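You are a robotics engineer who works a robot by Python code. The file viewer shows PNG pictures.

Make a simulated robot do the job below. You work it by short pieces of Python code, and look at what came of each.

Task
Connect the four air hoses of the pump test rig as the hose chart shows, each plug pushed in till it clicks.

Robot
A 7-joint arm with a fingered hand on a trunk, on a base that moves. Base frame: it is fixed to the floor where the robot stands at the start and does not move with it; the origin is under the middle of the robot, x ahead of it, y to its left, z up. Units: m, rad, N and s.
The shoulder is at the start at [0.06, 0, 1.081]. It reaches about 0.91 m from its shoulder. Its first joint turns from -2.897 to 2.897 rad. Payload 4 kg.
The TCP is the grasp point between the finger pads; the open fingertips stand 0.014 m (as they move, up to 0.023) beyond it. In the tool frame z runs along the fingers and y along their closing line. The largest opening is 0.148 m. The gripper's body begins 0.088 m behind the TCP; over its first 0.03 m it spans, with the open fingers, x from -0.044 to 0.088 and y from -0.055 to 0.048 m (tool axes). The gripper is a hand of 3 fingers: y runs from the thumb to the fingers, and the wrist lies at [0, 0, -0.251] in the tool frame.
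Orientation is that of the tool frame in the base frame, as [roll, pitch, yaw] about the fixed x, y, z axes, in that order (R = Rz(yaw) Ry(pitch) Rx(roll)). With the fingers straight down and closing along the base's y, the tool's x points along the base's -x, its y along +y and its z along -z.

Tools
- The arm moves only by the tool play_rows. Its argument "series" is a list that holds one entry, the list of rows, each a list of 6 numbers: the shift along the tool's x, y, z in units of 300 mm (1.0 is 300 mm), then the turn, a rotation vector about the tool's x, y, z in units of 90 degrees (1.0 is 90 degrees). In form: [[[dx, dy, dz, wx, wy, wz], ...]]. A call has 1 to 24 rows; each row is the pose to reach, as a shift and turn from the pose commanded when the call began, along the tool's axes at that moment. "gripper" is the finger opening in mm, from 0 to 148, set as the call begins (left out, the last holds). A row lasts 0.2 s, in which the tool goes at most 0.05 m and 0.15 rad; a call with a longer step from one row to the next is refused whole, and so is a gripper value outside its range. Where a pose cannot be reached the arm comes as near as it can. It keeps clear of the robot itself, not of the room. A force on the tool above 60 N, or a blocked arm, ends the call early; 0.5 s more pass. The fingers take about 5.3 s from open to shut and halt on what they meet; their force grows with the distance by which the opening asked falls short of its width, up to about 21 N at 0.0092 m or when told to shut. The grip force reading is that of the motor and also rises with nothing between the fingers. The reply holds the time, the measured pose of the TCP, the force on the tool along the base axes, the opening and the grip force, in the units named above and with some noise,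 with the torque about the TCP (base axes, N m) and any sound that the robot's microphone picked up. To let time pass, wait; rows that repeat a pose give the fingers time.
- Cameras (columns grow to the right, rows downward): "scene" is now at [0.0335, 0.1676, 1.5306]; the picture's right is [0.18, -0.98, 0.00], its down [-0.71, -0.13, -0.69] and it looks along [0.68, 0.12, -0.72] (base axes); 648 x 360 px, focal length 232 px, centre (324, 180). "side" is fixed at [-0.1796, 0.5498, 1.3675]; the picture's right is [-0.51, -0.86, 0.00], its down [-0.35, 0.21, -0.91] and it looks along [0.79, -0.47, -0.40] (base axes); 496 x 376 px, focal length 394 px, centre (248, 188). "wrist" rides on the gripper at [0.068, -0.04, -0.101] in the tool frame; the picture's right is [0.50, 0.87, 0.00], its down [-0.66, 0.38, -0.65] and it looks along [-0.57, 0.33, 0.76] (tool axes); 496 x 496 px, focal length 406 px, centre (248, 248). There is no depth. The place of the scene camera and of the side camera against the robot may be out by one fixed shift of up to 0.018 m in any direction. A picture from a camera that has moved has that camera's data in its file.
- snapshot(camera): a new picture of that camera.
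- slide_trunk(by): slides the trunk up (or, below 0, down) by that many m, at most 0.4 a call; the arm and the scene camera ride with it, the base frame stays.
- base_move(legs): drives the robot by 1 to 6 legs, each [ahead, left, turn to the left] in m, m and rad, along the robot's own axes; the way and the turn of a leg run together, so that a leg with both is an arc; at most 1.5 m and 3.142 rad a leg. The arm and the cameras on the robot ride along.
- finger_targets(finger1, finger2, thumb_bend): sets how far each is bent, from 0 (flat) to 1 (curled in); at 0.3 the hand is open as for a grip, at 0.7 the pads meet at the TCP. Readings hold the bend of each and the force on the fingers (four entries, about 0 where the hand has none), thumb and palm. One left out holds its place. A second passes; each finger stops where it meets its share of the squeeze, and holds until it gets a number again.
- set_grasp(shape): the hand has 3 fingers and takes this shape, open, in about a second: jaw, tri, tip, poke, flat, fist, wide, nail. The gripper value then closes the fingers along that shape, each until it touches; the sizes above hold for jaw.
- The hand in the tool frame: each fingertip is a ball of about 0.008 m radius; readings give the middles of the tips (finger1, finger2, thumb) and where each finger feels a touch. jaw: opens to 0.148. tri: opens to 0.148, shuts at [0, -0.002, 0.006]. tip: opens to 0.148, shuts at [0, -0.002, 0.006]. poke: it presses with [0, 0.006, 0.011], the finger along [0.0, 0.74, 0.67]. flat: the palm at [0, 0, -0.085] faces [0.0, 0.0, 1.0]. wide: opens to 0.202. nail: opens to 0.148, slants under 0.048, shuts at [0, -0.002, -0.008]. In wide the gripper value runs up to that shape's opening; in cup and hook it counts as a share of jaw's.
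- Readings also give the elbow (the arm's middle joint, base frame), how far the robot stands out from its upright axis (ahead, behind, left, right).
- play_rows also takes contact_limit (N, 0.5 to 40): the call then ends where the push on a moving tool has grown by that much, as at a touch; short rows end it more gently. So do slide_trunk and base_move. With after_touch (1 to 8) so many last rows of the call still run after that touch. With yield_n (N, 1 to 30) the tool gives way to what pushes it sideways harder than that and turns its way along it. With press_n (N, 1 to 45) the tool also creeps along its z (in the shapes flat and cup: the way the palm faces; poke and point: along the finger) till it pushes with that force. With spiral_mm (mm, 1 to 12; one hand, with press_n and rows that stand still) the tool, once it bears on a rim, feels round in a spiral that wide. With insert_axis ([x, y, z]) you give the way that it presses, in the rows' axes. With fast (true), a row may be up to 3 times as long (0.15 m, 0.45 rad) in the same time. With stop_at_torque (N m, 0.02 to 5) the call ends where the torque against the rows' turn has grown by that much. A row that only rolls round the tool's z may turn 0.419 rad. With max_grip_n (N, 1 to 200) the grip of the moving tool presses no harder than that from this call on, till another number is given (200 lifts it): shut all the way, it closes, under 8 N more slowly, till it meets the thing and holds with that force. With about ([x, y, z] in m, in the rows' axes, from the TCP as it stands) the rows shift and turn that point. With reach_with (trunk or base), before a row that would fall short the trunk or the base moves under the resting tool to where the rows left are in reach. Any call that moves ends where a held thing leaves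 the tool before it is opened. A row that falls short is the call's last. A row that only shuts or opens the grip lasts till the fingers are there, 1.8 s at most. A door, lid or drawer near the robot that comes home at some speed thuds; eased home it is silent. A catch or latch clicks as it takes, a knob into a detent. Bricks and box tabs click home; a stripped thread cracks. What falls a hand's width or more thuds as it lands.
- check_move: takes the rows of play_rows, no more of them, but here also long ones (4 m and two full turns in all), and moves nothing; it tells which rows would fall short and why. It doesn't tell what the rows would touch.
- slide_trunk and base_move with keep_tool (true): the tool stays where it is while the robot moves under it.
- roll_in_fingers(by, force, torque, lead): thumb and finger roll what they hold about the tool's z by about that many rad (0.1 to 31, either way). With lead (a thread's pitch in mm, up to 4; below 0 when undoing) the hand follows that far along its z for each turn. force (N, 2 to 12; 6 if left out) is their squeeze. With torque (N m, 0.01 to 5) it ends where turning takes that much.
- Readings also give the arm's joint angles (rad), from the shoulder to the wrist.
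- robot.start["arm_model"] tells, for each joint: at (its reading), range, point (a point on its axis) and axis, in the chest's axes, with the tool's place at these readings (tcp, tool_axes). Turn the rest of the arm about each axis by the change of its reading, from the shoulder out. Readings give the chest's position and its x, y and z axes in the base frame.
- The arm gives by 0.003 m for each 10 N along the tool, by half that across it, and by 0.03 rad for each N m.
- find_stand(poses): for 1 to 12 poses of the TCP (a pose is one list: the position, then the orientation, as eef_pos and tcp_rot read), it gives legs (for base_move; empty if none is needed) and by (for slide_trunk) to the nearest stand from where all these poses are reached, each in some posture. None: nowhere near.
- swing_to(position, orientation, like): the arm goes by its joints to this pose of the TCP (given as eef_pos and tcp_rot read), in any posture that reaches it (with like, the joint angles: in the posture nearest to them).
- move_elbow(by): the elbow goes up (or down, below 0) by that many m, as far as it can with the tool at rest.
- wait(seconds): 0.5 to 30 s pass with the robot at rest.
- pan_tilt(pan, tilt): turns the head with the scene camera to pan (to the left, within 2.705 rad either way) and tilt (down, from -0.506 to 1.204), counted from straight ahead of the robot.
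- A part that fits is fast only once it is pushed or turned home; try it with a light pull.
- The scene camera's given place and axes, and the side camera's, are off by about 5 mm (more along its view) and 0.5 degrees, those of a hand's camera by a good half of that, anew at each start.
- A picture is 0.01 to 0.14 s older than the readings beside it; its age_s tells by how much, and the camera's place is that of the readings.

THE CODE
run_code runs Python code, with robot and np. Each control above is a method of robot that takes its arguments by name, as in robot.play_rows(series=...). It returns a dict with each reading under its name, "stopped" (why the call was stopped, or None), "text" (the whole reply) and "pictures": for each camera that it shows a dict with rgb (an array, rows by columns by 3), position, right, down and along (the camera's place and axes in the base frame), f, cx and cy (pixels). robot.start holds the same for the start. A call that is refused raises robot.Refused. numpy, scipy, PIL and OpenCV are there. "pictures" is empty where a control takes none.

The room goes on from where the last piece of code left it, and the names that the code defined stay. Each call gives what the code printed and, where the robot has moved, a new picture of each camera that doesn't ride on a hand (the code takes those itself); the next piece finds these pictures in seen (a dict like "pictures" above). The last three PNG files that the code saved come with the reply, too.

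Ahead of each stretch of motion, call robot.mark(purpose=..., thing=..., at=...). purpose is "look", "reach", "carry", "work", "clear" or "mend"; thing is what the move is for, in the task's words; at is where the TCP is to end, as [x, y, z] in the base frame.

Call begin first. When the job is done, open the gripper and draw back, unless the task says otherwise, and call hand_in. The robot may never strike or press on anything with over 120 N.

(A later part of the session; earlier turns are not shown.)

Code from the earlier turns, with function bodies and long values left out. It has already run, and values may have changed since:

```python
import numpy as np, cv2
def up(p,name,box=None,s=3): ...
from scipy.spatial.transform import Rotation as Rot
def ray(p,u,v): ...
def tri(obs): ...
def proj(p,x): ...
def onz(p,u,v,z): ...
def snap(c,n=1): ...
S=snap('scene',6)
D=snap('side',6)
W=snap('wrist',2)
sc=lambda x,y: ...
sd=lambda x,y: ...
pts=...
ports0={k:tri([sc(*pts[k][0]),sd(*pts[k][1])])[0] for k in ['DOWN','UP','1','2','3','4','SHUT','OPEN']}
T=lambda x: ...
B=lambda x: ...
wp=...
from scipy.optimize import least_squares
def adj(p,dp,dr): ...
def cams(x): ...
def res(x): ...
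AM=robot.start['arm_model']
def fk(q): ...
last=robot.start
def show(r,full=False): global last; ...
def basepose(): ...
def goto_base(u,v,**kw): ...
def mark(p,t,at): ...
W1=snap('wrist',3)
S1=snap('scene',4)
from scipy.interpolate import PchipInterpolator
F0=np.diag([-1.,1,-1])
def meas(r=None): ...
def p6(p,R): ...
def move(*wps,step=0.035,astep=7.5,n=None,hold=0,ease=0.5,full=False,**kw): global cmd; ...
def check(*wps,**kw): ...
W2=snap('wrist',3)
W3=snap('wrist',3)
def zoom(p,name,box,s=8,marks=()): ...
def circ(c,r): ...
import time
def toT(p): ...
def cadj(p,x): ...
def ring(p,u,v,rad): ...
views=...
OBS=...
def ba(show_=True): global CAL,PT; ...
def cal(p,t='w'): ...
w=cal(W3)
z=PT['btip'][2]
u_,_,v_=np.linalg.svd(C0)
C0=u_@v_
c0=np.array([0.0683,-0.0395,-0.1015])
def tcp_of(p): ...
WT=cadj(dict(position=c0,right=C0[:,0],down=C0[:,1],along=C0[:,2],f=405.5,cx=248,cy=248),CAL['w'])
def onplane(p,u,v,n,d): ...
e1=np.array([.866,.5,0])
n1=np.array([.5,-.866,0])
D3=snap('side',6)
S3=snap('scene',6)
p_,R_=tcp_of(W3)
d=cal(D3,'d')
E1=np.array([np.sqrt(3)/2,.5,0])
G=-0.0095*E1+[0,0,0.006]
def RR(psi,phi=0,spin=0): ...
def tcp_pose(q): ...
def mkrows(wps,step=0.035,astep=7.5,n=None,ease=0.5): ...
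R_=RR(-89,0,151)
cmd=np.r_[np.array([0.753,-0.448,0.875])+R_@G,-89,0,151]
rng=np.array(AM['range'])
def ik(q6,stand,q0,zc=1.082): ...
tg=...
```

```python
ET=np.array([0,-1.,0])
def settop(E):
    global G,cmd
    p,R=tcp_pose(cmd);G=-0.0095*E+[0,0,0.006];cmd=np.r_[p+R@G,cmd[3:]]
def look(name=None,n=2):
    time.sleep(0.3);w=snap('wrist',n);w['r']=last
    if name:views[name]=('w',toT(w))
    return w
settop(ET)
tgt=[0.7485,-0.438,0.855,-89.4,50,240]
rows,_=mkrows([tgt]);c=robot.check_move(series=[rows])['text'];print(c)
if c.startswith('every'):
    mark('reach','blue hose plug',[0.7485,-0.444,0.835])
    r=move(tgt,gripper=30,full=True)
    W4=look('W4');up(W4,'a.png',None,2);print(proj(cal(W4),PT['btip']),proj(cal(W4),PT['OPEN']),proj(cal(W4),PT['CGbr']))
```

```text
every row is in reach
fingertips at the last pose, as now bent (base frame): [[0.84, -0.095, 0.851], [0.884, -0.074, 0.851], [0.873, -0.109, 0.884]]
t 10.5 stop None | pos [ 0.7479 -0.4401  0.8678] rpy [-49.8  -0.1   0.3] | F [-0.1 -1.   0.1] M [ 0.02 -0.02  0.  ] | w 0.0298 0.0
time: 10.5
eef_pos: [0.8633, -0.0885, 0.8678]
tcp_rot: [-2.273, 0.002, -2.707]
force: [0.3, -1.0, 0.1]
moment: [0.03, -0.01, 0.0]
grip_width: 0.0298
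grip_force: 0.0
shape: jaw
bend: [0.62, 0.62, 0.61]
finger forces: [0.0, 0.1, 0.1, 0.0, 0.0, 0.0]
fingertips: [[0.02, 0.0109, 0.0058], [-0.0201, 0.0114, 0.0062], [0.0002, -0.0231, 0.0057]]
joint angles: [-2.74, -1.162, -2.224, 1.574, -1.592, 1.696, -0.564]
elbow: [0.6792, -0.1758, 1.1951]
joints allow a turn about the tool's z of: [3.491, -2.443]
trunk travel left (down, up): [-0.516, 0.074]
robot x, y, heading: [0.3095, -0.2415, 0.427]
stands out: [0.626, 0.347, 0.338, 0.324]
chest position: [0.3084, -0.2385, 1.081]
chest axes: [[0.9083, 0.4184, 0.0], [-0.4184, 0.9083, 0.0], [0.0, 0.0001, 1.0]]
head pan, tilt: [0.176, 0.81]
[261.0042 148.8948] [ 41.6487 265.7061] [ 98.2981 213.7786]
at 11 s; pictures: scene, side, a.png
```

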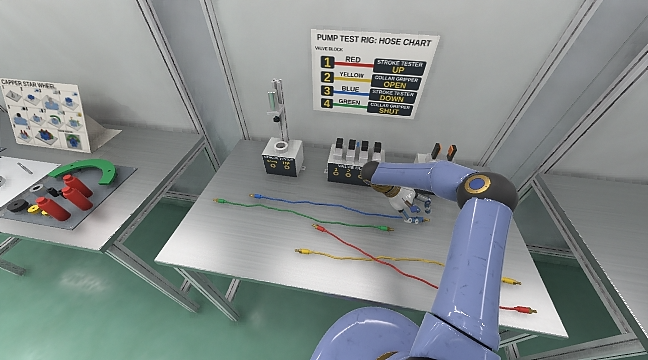

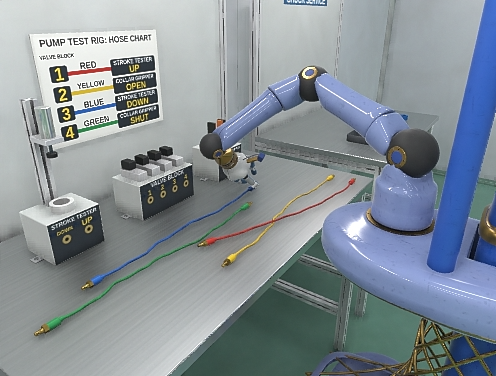

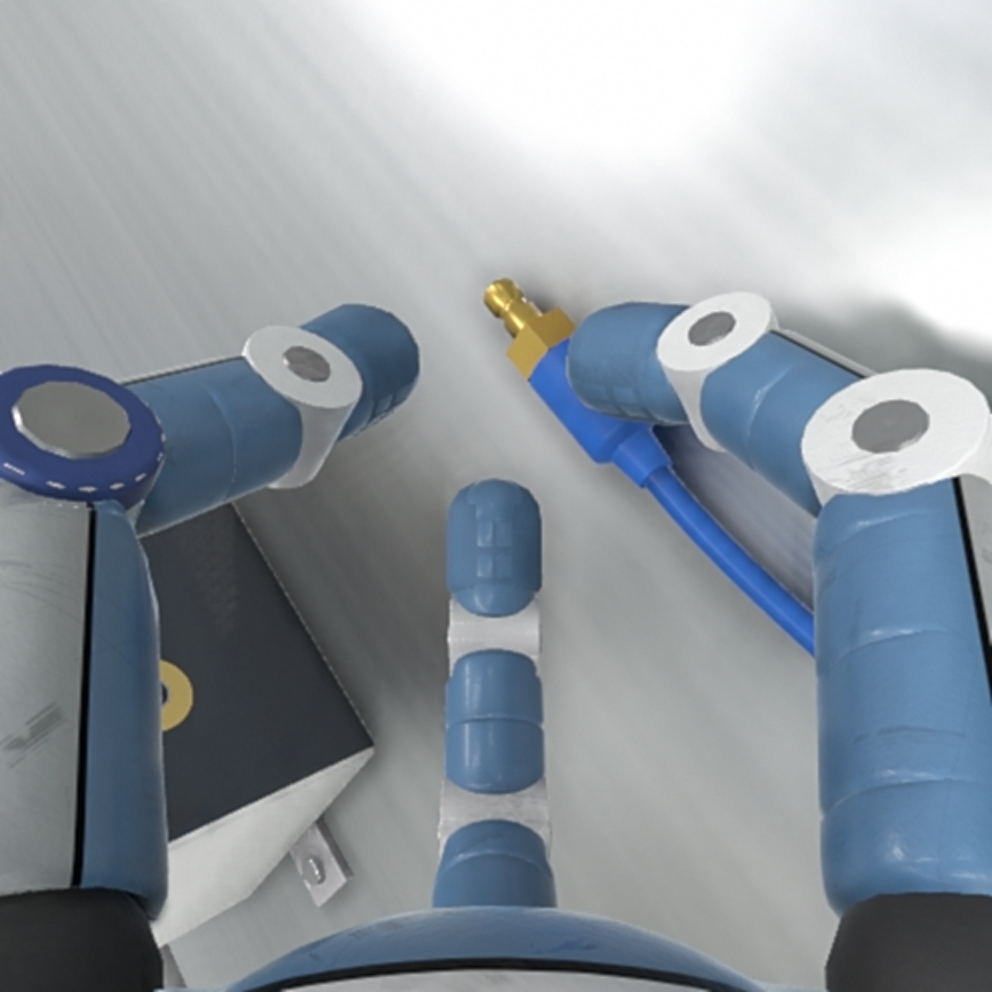

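```python
zoom(W4,'a.png',(230,130,350,255),8);zoom(W4,'b.png',(60,310,200,390),8)
OBS+=[('W4','btip',(248.8,145.5),1.),('W4','CGbl',(187,373),.8),('W4','SHUT',(79,347.5),2)]
ba()
```

```text
cost 29.946823566503678 84 {'w': array([ 0.0014,  0.0004, -0.0053, -0.006 , -0.0006,  0.0023]), 's': array([ 0.0106,  0.0084, -0.002 ,  0.0103,  0.0041, -0.0021]), 'd': array([ 0.0087, -0.0009,  0.0075,  0.0006,  0.0012, -0.0027])} [0.0005 0.0004 0.0011 0.0008 0.0011 0.0014]
1 [ 0.88   -0.1208  0.8736] [0.001  0.0009 0.001 ]
2 [ 0.8798 -0.1707  0.8736] [0.0009 0.0008 0.001 ]
3 [ 0.8802 -0.2205  0.8736] [0.0009 0.0009 0.001 ]
4 [ 0.8808 -0.2707  0.8736] [0.0009 0.0008 0.001 ]
CGbl [ 0.8819 -0.4382  0.8216] [0.0019 0.0006 0.0015]
CGbr [ 0.8837 -0.5733  0.8209] [0.0011 0.0009 0.0012]
DOWN [0.8791 0.1445 0.8736] [0.0017 0.0013 0.001 ]
OPEN [ 0.8833 -0.5359  0.8736] [0.0007 0.0006 0.001 ]
SHUT [ 0.8814 -0.4763  0.8736] [0.0008 0.0005 0.001 ]
UP [0.879  0.0844 0.8736] [0.0012 0.0012 0.001 ]
btip [ 0.75   -0.4837  0.8268] [0.0006 0.0005 0.001 ]
gtip [ 0.6856 -0.3562  0.8275] [0.0012 0.0008 0.0021]
at 11 s; pictures: a.png, b.png
```

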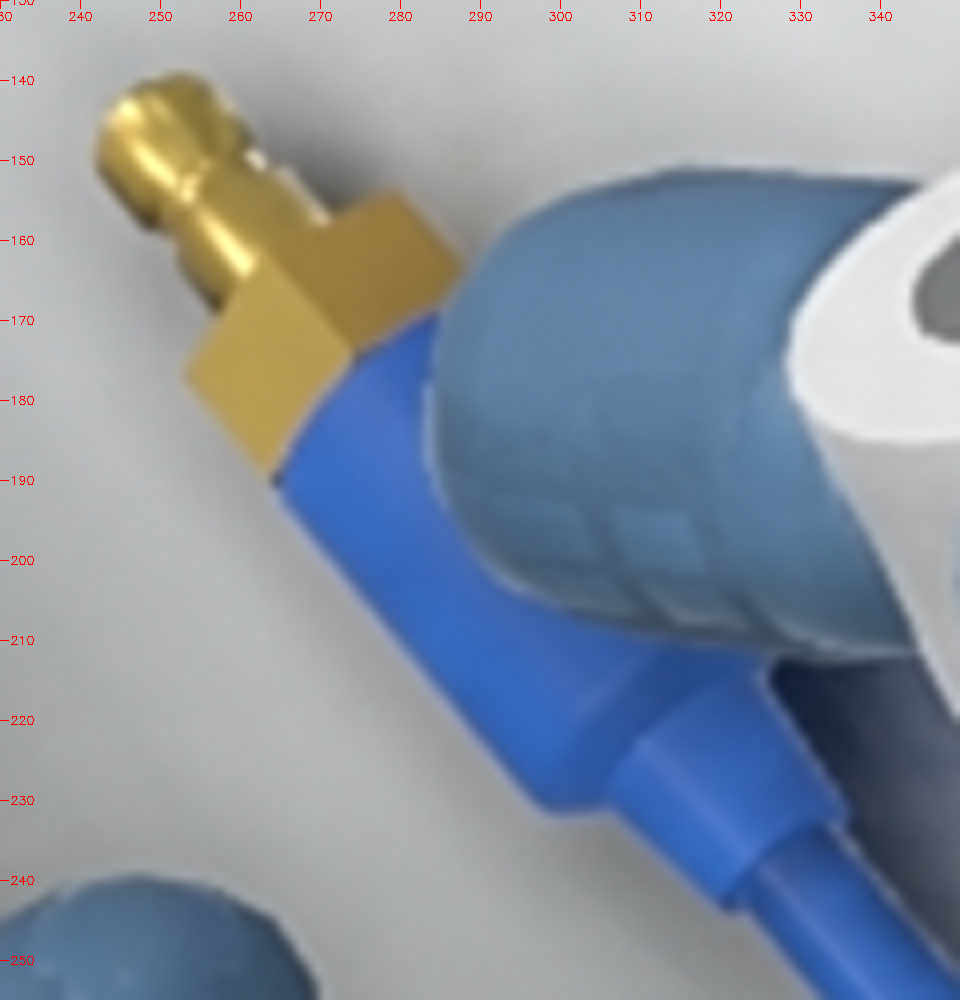

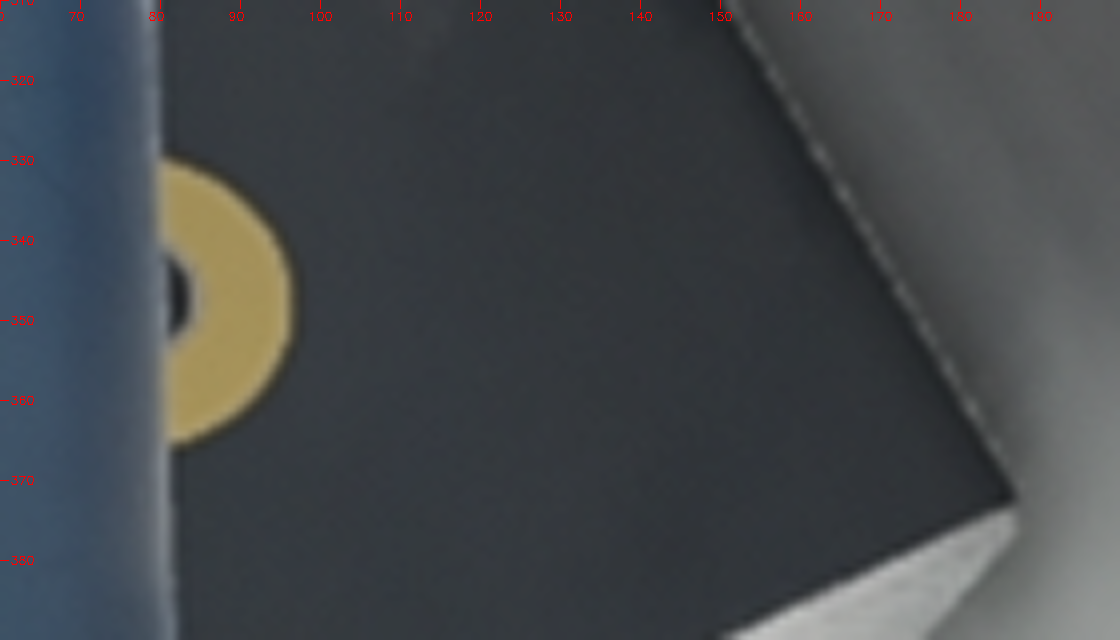

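```python
OBS=[o for o in OBS if not(o[0] in('W4','W3') and o[1]=='btip')]+[('W4','btip',(247.5,143.8),1.),('W3','btip',(204.3,209.8),1.),('W3','bend',(269.5,109),.6),('W4','bend',(328.5,237.8),.6)]
ba(False);print(PT['btip'],PT['bend'],np.linalg.norm(PT['btip']-PT['bend']))
PROF=np.array([(0,2.7),(1.5,3.8),(6,3.8),(7.5,3.),(9,3.8),(16,3.8),(16,8.6),(23,8.6),(23,8),(46,8),(48,5),(56,4.2)])/1000
def plug_lines(w,tip,a):
    a=np.array(a)/np.linalg.norm(a);n=np.cross(a,tip-w['position']);n/=np.linalg.norm(n);m=np.cross(a,n)
    L=[np.array([proj(w,tip-a*s+sg*n*r) for s,r in PROF]) for sg in(1,-1)]
    for i in (0,1,8,9,11):
        s,r=PROF[i];L.append(np.array([proj(w,tip-a*s+r*(n*np.cos(t)+m*np.sin(t))) for t in np.linspace(0,2*np.pi,30)]))
    return L
def tips(wraw):
    w=cal(wraw);p,R=tcp_of(wraw);return [circ(proj(w,p+R@f),405.5*.008/((p+R@f-w['position'])@w['along'])) for f in wraw['r']['fingertips']]
a=PT['btip']-PT['bend'];print(np.degrees(np.arctan2(a[1],a[0])))
zoom(W4,'a.png',(160,130,350,300),6,plug_lines(cal(W4),PT['btip'],a)+tips(W4));zoom(W3,'b.png',(180,90,300,225),7,plug_lines(cal(W3),PT['btip'],a))
p,R=tcp_of(W4);print(p+R@G,cmd)
```

```text
cost 32.61618206062703 85 {'w': array([ 0.0013,  0.0013, -0.0058, -0.0057, -0.0006,  0.0022]), 's': array([ 0.0106,  0.0081, -0.0024,  0.0106,  0.0042, -0.0023]), 'd': array([ 0.0087, -0.0013,  0.0078,  0.0009,  0.0012, -0.0026])} [0.0005 0.0003 0.0011 0.0008 0.0011 0.0014]
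[ 0.7499 -0.4839  0.828 ] [ 0.7496 -0.4278  0.8285] 0.05608597193934158
-89.59624012498104
[ 0.7495 -0.4398  0.855 ] [  0.7485  -0.438    0.855  -89.4     50.     240.    ]
at 11 s; pictures: a.png, b.png
```

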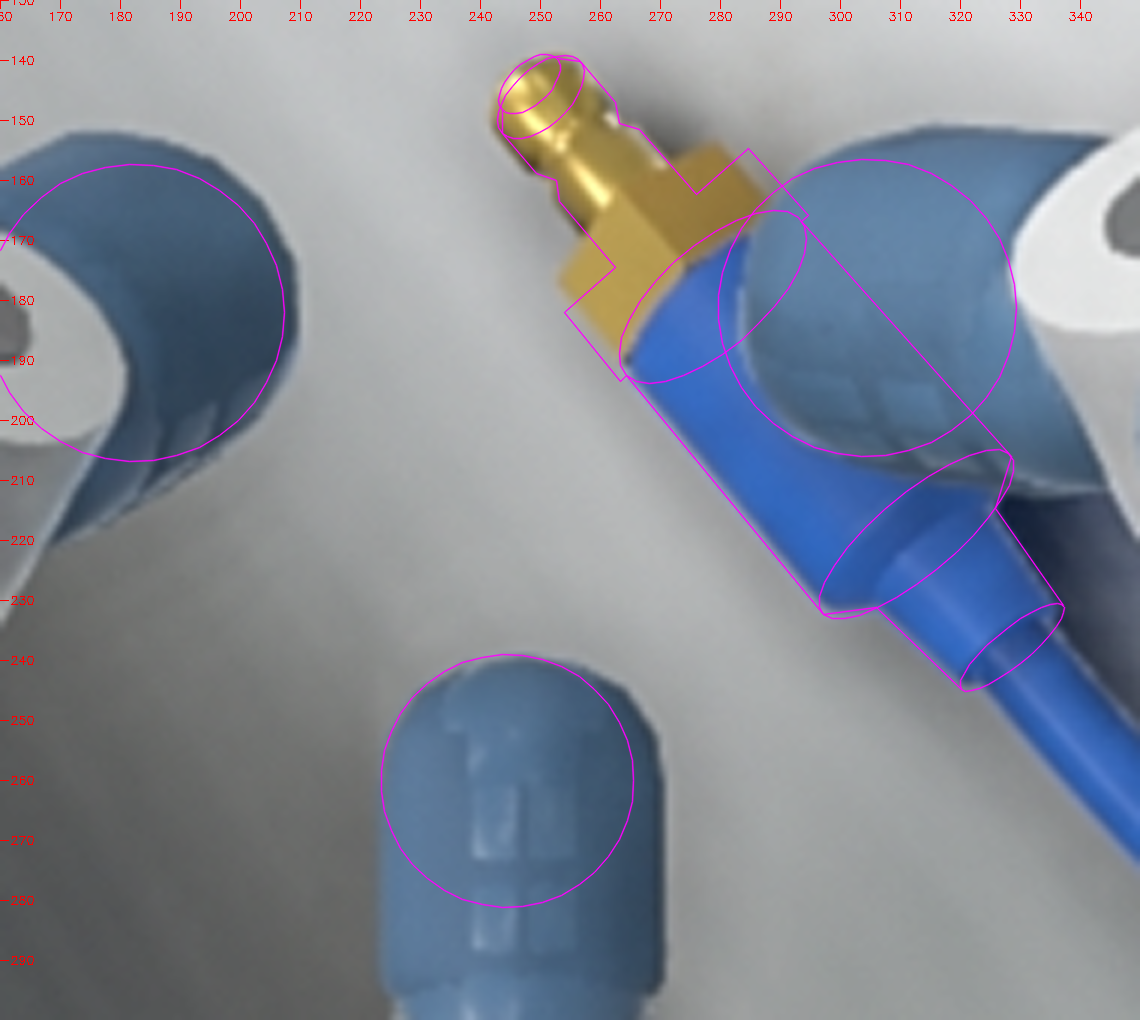

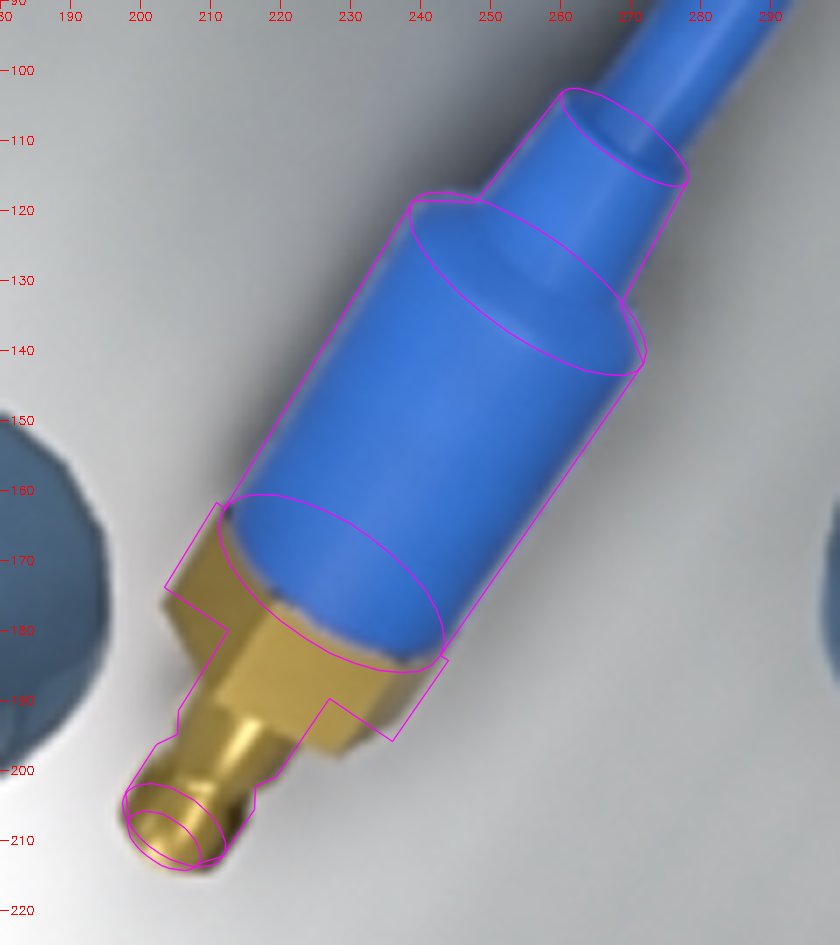

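```python
PROF=np.array([(0,2.7),(1.5,3.7),(6,3.7),(7.5,3.),(9,3.7),(15.5,3.7),(15.5,8.2),(23,8.2),(23,7.5),(46,7.5),(48,4.8),(56,4.)])/1000
def gpos(r=None):
    p,R=meas(r);return p+R@G
r=move([0.7492,-0.4414,0.842,-89.6,50,240],[0.7492,-0.4414,0.826,-89.6,50,240],step=0.003,ease=0.8,contact_limit=3,full=True)
print(gpos())
W5=look();p,R=tcp_of(W5);print(p+R@G)
zoom(W5,'a.png',(140,100,360,330),5,plug_lines(cal(W5),PT['btip'],a)+tips(W5))
```

```text
t 13.2 stop stopped in row 10: the force on the tool changed by as much as was asked; the commanded pose now lies on the row's line, as far along as the tool got | pos [ 0.75   -0.4432  0.8408] rpy [-49.8  -0.1   0.2] | F [-0.3 -0.3  2.2] M [-0.05 -0.03 -0.03] | w 0.0316 0.0
time: 13.2
eef_pos: [0.8664, -0.0904, 0.8408]
tcp_rot: [-2.273, 0.002, -2.709]
force: [-0.2, -0.4, 2.2]
moment: [-0.03, -0.05, -0.03]
grip_width: 0.0316
grip_force: 0.0
shape: jaw
bend: [0.62, 0.62, 0.62]
finger forces: [1.2, 1.1, 0.0, 0.0, 0.1, 0.0]
fingertips: [[0.0197, 0.0107, 0.0052], [-0.0203, 0.0113, 0.0042], [0.0002, -0.0231, 0.0057]]
touch: [[0.0228, 0.0182, 0.0099], [-0.0231, 0.0182, 0.0104], -]
joint angles: [-2.749, -1.213, -2.25, 1.559, -1.623, 1.674, -0.541]
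elbow: [0.6873, -0.1758, 1.1805]
joints allow a turn about the tool's z of: [3.491, -2.443]
trunk travel left (down, up): [-0.517, 0.073]
robot x, y, heading: [0.3095, -0.2415, 0.427]
stands out: [0.628, 0.347, 0.338, 0.324]
chest position: [0.3084, -0.2386, 1.0809]
chest axes: [[0.9083, 0.4183, 0.0], [-0.4183, 0.9083, 0.0], [0.0, 0.0, 1.0]]
head pan, tilt: [0.176, 0.81]
stopped in row 10: the force on the tool changed by as much as was asked; the commanded pose now lies on the row's line, as far along as the tool got
[ 0.75   -0.4416  0.8297]
[ 0.7492 -0.4424  0.8283]
at 13 s; pictures: scene, side, a.png
```

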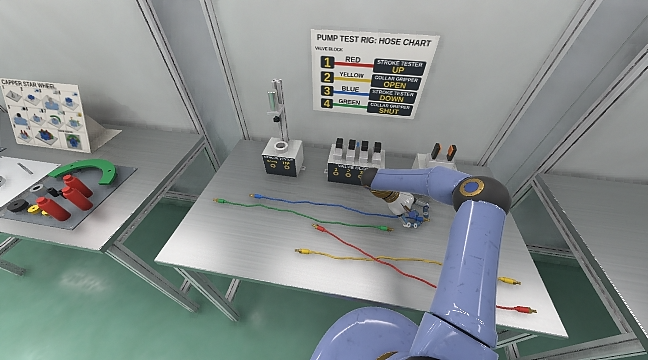

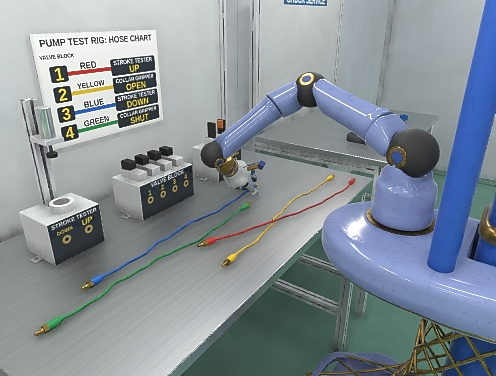

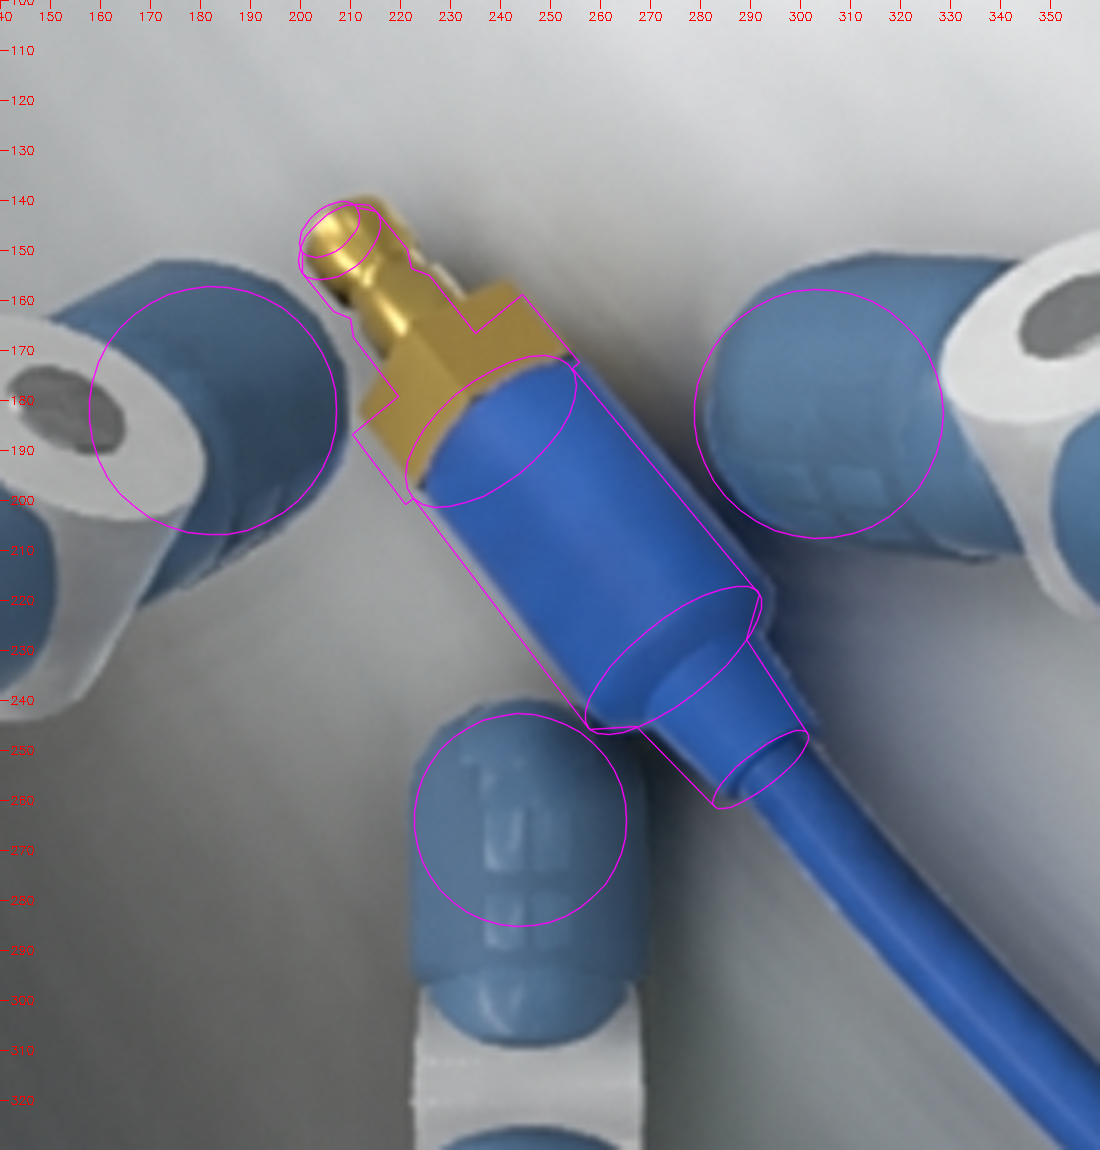

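```python
def move(*wps,step=0.035,astep=7.5,n=None,hold=0,ease=0.5,full=False,**kw):
    global cmd
    rows,end=mkrows(wps,step,astep,n,ease);rows+= [rows[-1]]*hold
    r=robot.play_rows(series=[rows],**kw)
    prev=np.array(wps[-2][:3]) if len(wps)>1 else cmd[:3].copy()
    cmd=end.copy();show(r,full)
    if 'press_n' in kw or 'yield_n' in kw: cmd[:3]=gpos()
    elif r['stopped']:
        d=end[:3]-prev
        if np.linalg.norm(d)>1e-5:
            d/=np.linalg.norm(d);q=end[:3]+d*((gpos()-end[:3])@d)
            cmd[:3]=q if np.linalg.norm(q-gpos())<0.004 else gpos()
    return r
def show(r,full=False):
    global last;last=r
    p,R=meas(r);e=np.degrees(Rot.from_matrix(R@RR(*cmd[3:]).T).as_rotvec())
    print('t',r['time'],'| G',gpos(r),'roterr',e.round(1),'| F',T(r['force']).round(1),'M',T(r['moment']).round(2),'| w',r['grip_width'],r['grip_force'],r['finger forces'][:5],'| q',np.round(r['joint angles'],2))
    if r['stopped']:print('   STOP',r['stopped'])
    if full:print(r['text'])
    else:
        for l in r['text'].split('\n'):
            if l.split(':')[0] not in robot.start and not l.startswith('joints allow') and l!=r['stopped']: print('   ',l)
    return r
cmd=np.array([0.7492,-0.4414,0.829,-89.6,50,240])
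r=move(cmd+[0,0,-0.0012,0,0,0],n=3,hold=5,gripper=5,full=True)
W6=look();zoom(W6,'a.png',(140,100,360,330),5,plug_lines(cal(W6),PT['btip'],a)+tips(W6))
```

```text
t 16.1 | G [ 0.7498 -0.4417  0.8287] roterr [ 0.2 -0.2 -0.2] | F [ 0.5 -1.4  3.6] M [ 0.   -0.01 -0.01] | w 0.0158 21.0 [15.1, 14.9, 0.0, 0.1, 0.0] | q [-2.75 -1.22 -2.25  1.56 -1.62  1.67 -0.54]
time: 16.1
eef_pos: [0.8663, -0.0906, 0.8398]
tcp_rot: [-2.273, 0.004, -2.709]
force: [1.0, -1.1, 3.6]
mean force: [0.14, 0.17, 0.24]
moment: [0.01, -0.01, -0.01]
grip_width: 0.0158
grip_force: 21.0
shape: jaw
bend: [0.7, 0.7, 0.68]
finger forces: [15.1, 14.9, 0.0, 0.1, 0.0, 0.0]
fingertips: [[0.0115, -0.0003, 0.0016], [-0.012, 0.0006, 0.0031], [0.0, -0.0035, 0.0004]]
touch: [[0.0073, 0.001, 0.0088], [-0.007, 0.0022, 0.0095], -]
joint angles: [-2.751, -1.216, -2.251, 1.555, -1.625, 1.674, -0.539]
elbow: [0.687, -0.1728, 1.1765]
joints allow a turn about the tool's z of: [3.491, -2.443]
trunk travel left (down, up): [-0.517, 0.073]
robot x, y, heading: [0.3095, -0.2415, 0.427]
stands out: [0.623, 0.347, 0.338, 0.324]
chest position: [0.3083, -0.2386, 1.081]
chest axes: [[0.9083, 0.4184, 0.0001], [-0.4184, 0.9083, 0.0], [0.0, -0.0001, 1.0]]
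head pan, tilt: [0.176, 0.81]
at 16 s; pictures: scene, side, a.png
```

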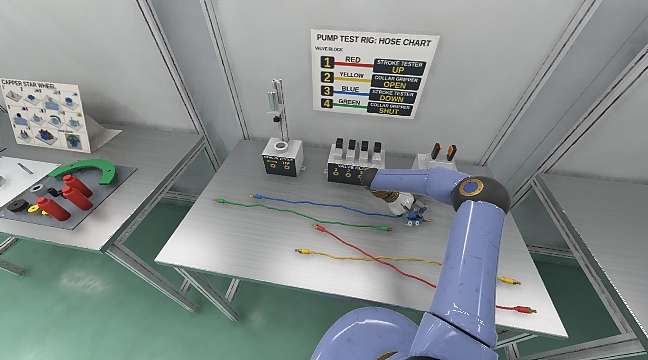

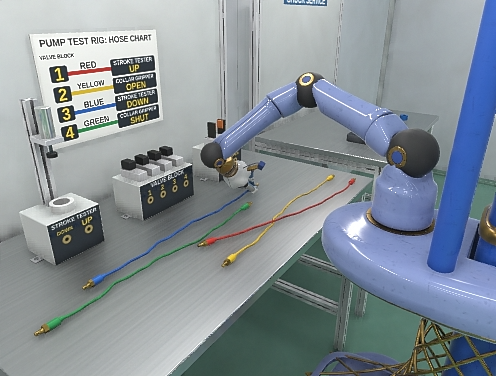

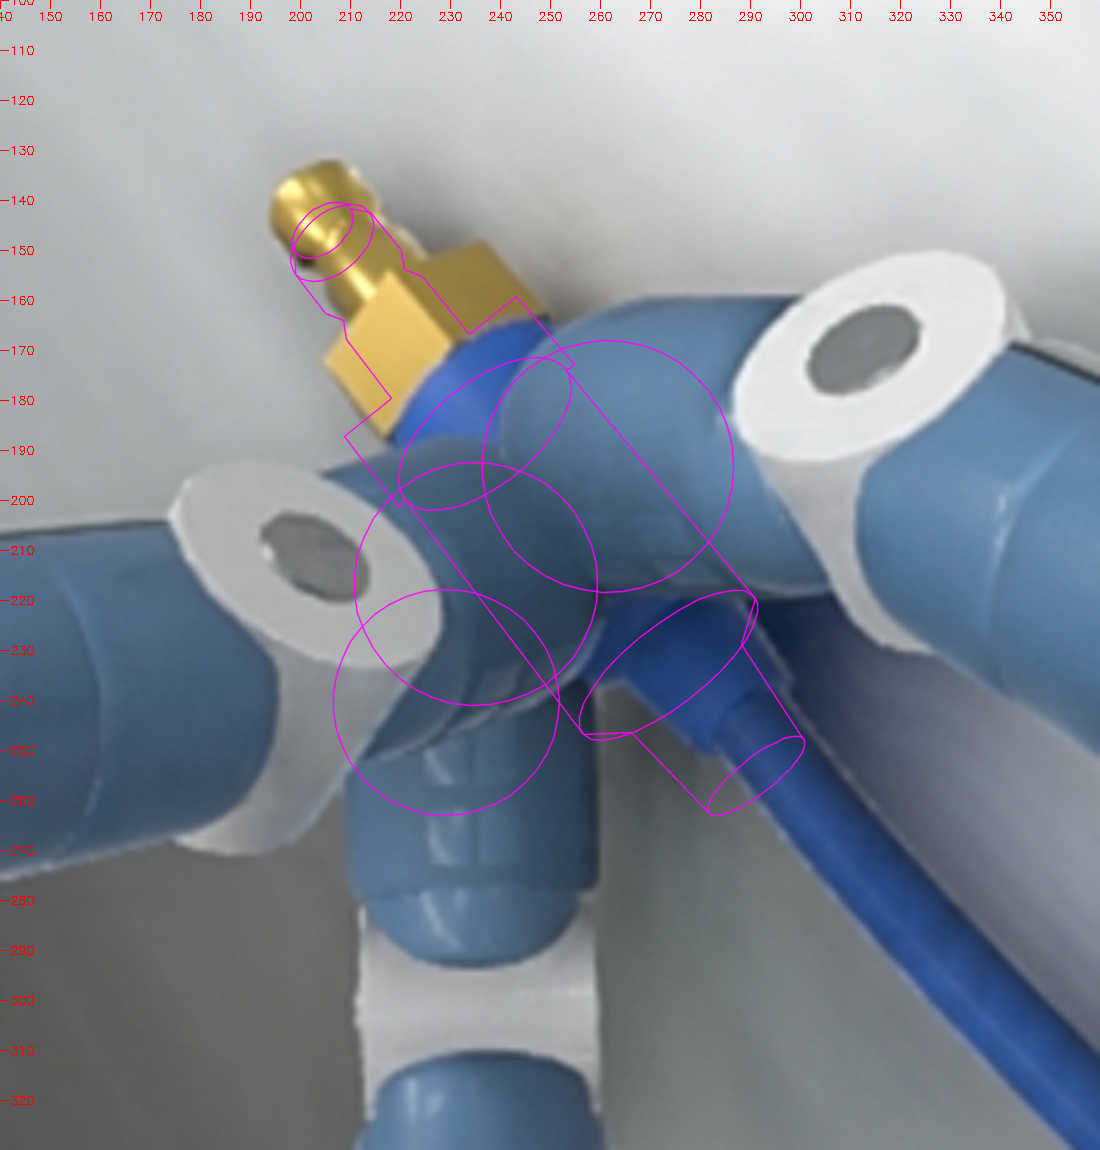

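```python
def wt(): return cadj(dict(position=c0,right=C0[:,0],down=C0[:,1],along=C0[:,2],f=405.5,cx=248,cy=248),CAL['w'])
WT=wt()
for W_,t_,e_ in [(W5,(206.5,144),(293.3,252)),(W6,(201,137.5),(289.5,243))]:
    p,R=tcp_of(W_)
    for xo in (0,0.001,0.002):
        t=onplane(WT,*t_,[1,0,0],xo);e=onplane(WT,*e_,[1,0,0],xo);print(xo,t,e,np.linalg.norm(t-e).round(4),p+R@t,p+R@e)
    print([p+R@f for f in W_['r']['fingertips']],[p+R@f for f in W_['r']['touch'][:2]])
up(W6,'a.png',None,2);zoom(snap('side',6),'b.png',(215,150,285,210),14);zoom(snap('scene',6),'c.png',(385,185,450,240),14)
```

```text
0 [ 0.     -0.0171  0.0383] [ 0.      0.019  -0.0045] 0.056 [ 0.7493 -0.4843  0.8278] [ 0.7491 -0.4282  0.8278]
0.001 [ 0.001  -0.0175  0.0363] [ 0.001   0.0182 -0.0059] 0.0553 [ 0.7483 -0.4829  0.8293] [ 0.7481 -0.4277  0.8293]
0.002 [ 0.002  -0.0178  0.0342] [ 0.002   0.0174 -0.0073] 0.0545 [ 0.7473 -0.4816  0.8309] [ 0.7471 -0.4271  0.8309]
[array([ 0.7295, -0.4411,  0.8279]), array([ 0.7695, -0.4398,  0.8281]), array([ 0.749 , -0.4632,  0.8534])] [array([ 0.7264, -0.4398,  0.8191]), array([ 0.7723, -0.44  ,  0.8189])]
0 [ 0.     -0.0198  0.0412] [ 0.      0.0179 -0.0005] 0.0561 [ 0.7497 -0.4887  0.8265] [ 0.7495 -0.4326  0.8246]
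0.001 [ 0.001  -0.0201  0.0391] [ 0.001   0.0171 -0.002 ] 0.0554 [ 0.7487 -0.4873  0.8281] [ 0.7485 -0.432   0.8262]
0.002 [ 0.002  -0.0203  0.037 ] [ 0.002   0.0163 -0.0034] 0.0546 [ 0.7477 -0.4859  0.8296] [ 0.7475 -0.4314  0.8277]
[array([ 0.7381, -0.446 ,  0.8371]), array([ 0.7616, -0.4465,  0.8355]), array([ 0.7495, -0.4471,  0.8404])] [array([ 0.7423, -0.4506,  0.8315]), array([ 0.7566, -0.4503,  0.8302])]
at 16 s; pictures: a.png, b.png, c.png
```

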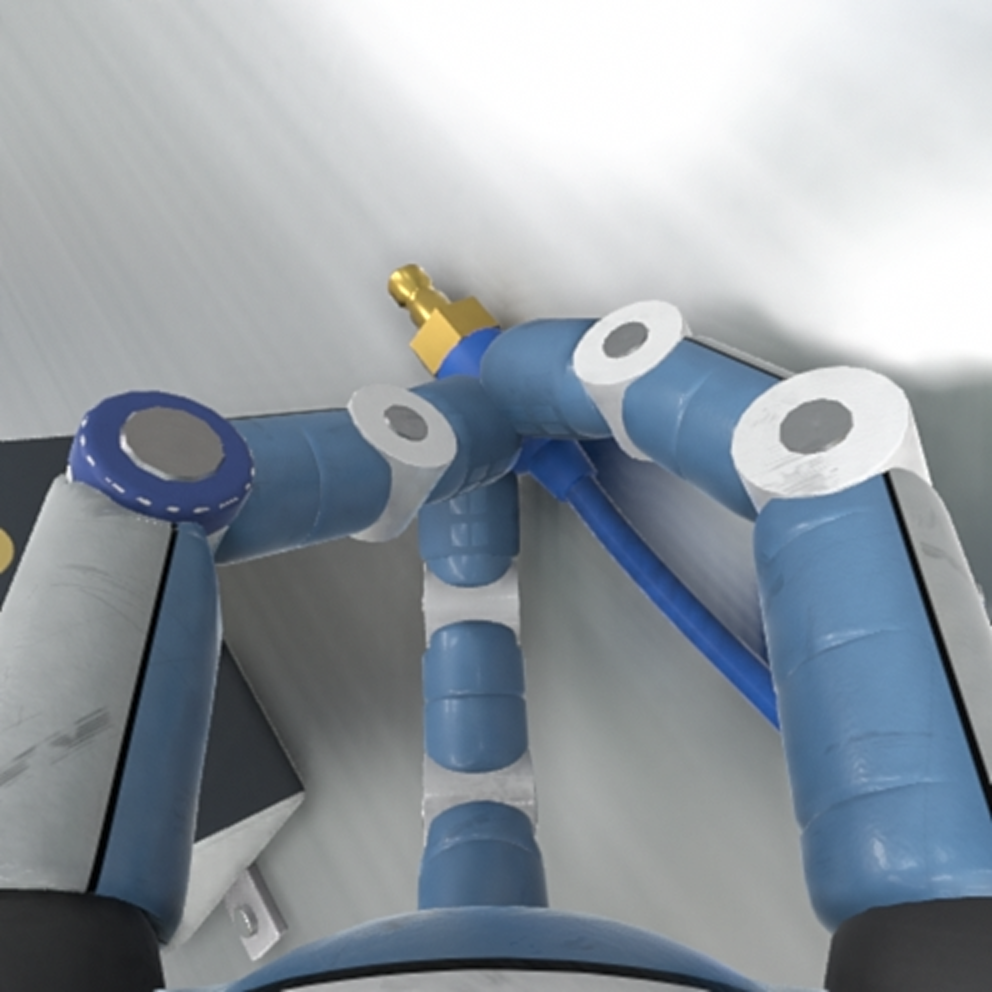

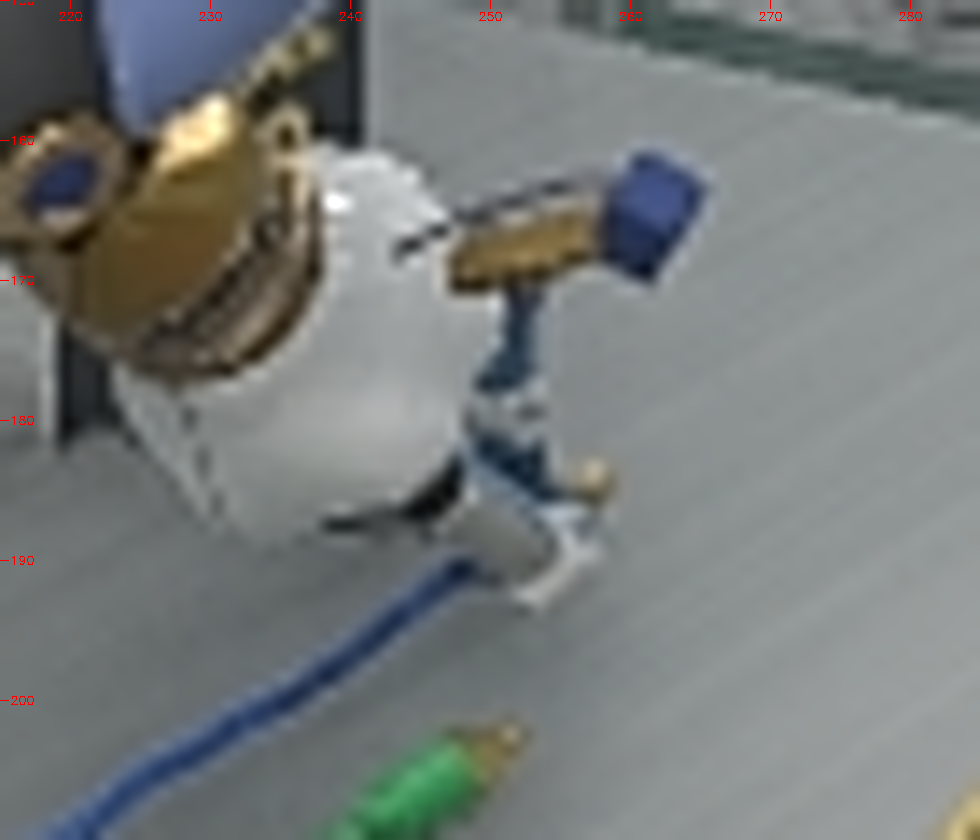

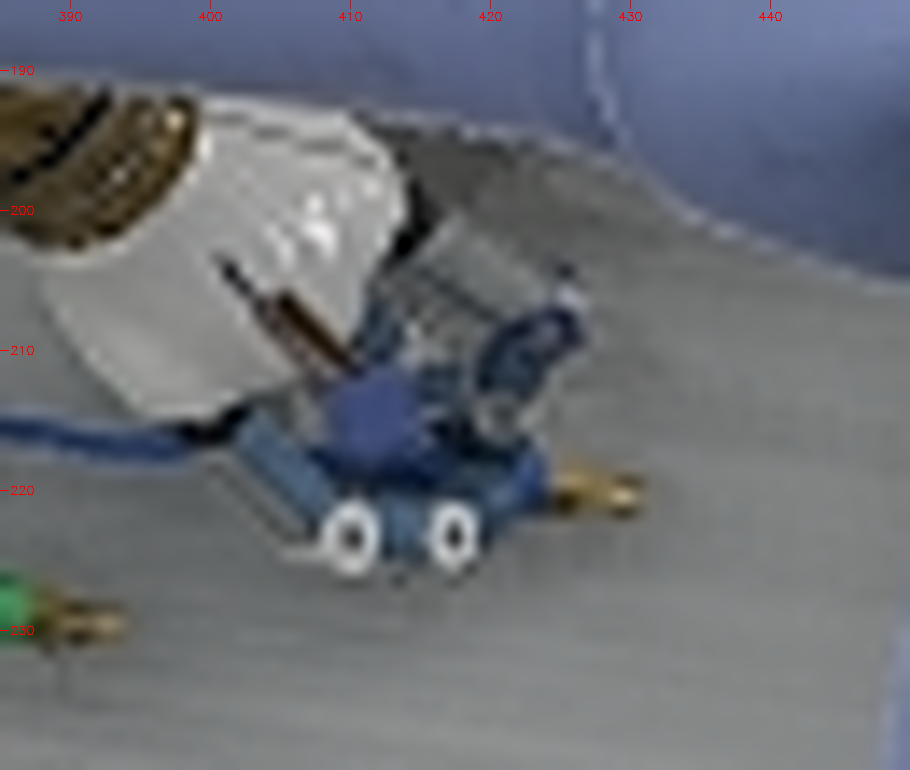

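```python
mark('mend','blue hose plug',[0.7495,-0.443,0.841])
r=move(cmd+[0,0,0.0015,0,0,0],n=2,hold=6,gripper=30)
W7=look();zoom(W7,'a.png',(140,100,360,330),5,plug_lines(cal(W7),PT['btip'],a)+tips(W7));print(last['fingertips'],last['bend'])
```

```text
t 18.5 | G [ 0.7497 -0.4418  0.8297] roterr [ 0.1 -0.1 -0.2] | F [-0.7 -1.   3.5] M [-0.06  0.02  0.02] | w 0.0298 0.0 [2.1, 1.9, 0.0, 0.0, 0.1] | q [-2.75 -1.21 -2.25  1.56 -1.62  1.68 -0.54]
    mean force: [-0.22, -1.17, 3.6]
    touch: [[0.022, 0.0186, 0.0103], [-0.0216, 0.0188, 0.0121], -]
[[0.0191, 0.0105, 0.0053], [-0.0202, 0.0107, 0.0062], [0.0, -0.0232, 0.0064]] [0.62, 0.62, 0.62]
at 19 s; pictures: scene, side, a.png
```

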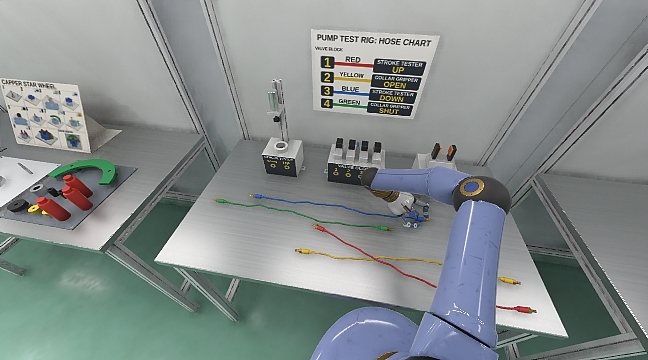

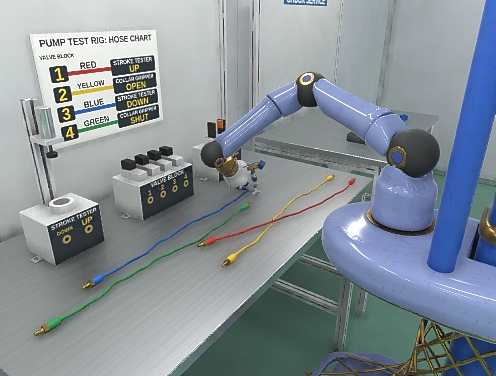

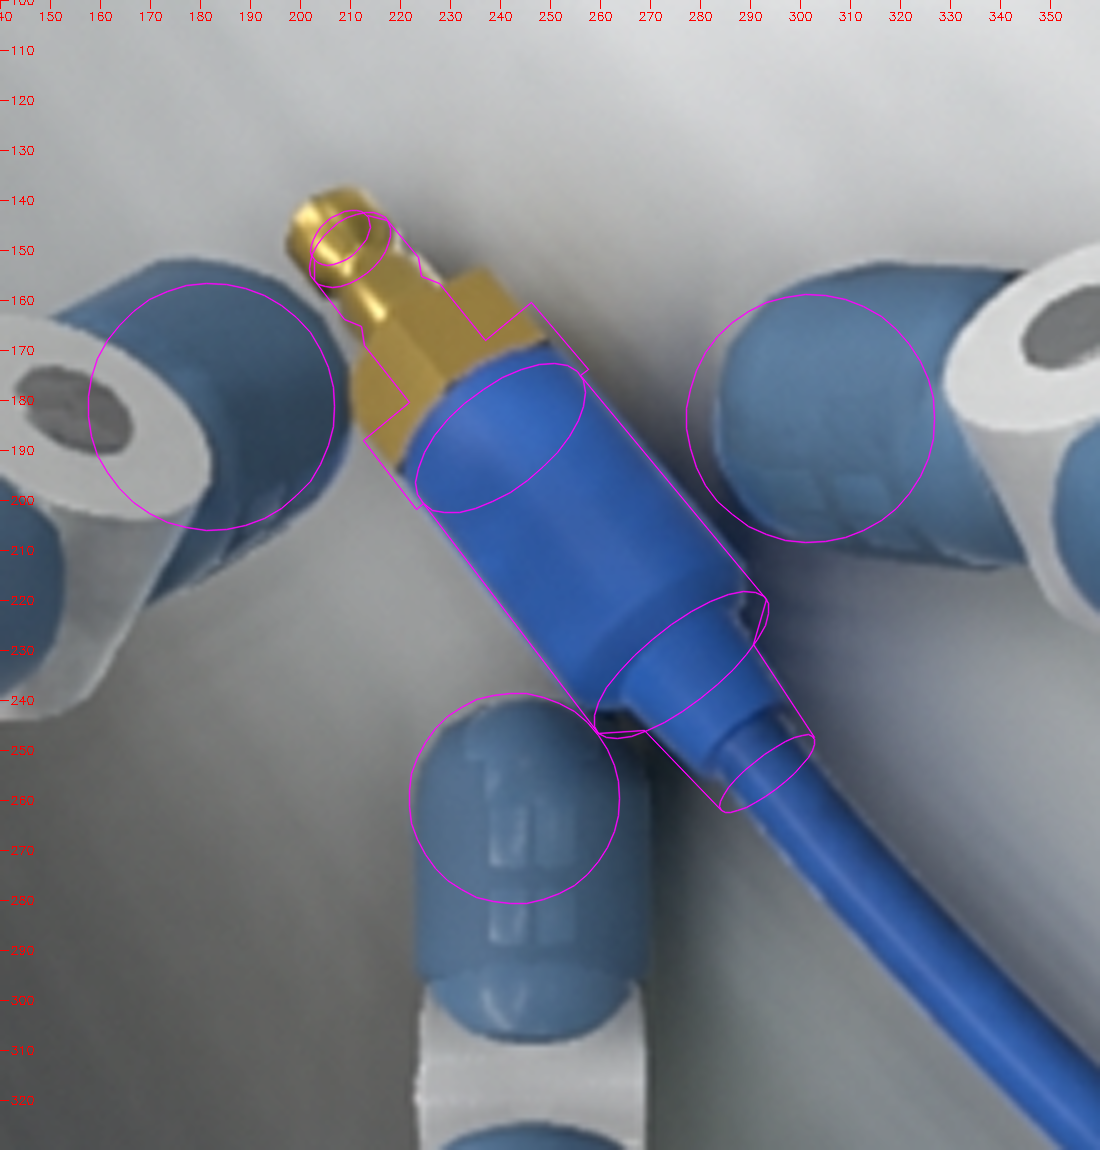

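```python
r=move(cmd+[0,-0.002,0.002,0,0,0],cmd+[0,-0.003,-0.0003,0,0,0],n=3)
r=show(robot.finger_targets(finger1=0.8,finger2=0.8),True)
W8=look();zoom(W8,'a.png',(140,100,360,330),5,plug_lines(cal(W8),PT['btip'],a)+tips(W8))
```

```text
t 19.6 | G [ 0.7497 -0.4437  0.8306] roterr [ 0.3 -0.2 -0.1] | F [0.1 0.7 4.9] M [ 0.05  0.02 -0.01] | w 0.0298 0.0 [2.8, 2.3, 0.0, 0.1, 0.0] | q [-2.74 -1.21 -2.25  1.56 -1.62  1.67 -0.55]
    touch: [[0.0225, 0.0179, 0.0114], [-0.0212, 0.018, 0.0117], -]
t 20.6 | G [ 0.7487 -0.4449  0.8271] roterr [ 0.2 -0.1 -0.2] | F [ 0.9 -0.3 -0.1] M [-0.    0.01 -0.02] | w 0.0179 3.1 [3.3, 3.3, 0.0, 0.0, 0.0] | q [-2.74 -1.21 -2.25  1.56 -1.63  1.67 -0.54]
time: 20.6
eef_pos: [0.8666, -0.0939, 0.8382]
tcp_rot: [-2.273, 0.001, -2.708]
force: [0.9, 0.1, -0.1]
mean force: [0.0, 0.56, 1.48]
moment: [-0.01, 0.01, -0.02]
grip_width: 0.0179
grip_force: 3.1
shape: fingers
bend: [0.65, 0.67, 0.62]
finger forces: [3.3, 3.3, 0.0, 0.0, 0.0, 0.0]
fingertips: [[0.0147, 0.0075, 0.0066], [-0.0123, 0.0059, 0.0049], [0.0, -0.0232, 0.0064]]
touch: [[0.0076, 0.0078, 0.0071], [-0.0073, 0.0054, 0.0061], -]
joint angles: [-2.742, -1.213, -2.251, 1.56, -1.627, 1.67, -0.543]
elbow: [0.6823, -0.1779, 1.1782]
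trunk travel left (down, up): [-0.517, 0.073]
robot x, y, heading: [0.3095, -0.2415, 0.427]
stands out: [0.622, 0.347, 0.338, 0.324]
chest position: [0.3085, -0.2385, 1.0809]
chest axes: [[0.9082, 0.4184, -0.0001], [-0.4184, 0.9082, -0.0001], [0.0001, 0.0001, 1.0]]
head pan, tilt: [0.176, 0.81]
at 21 s; pictures: scene, side, a.png
```

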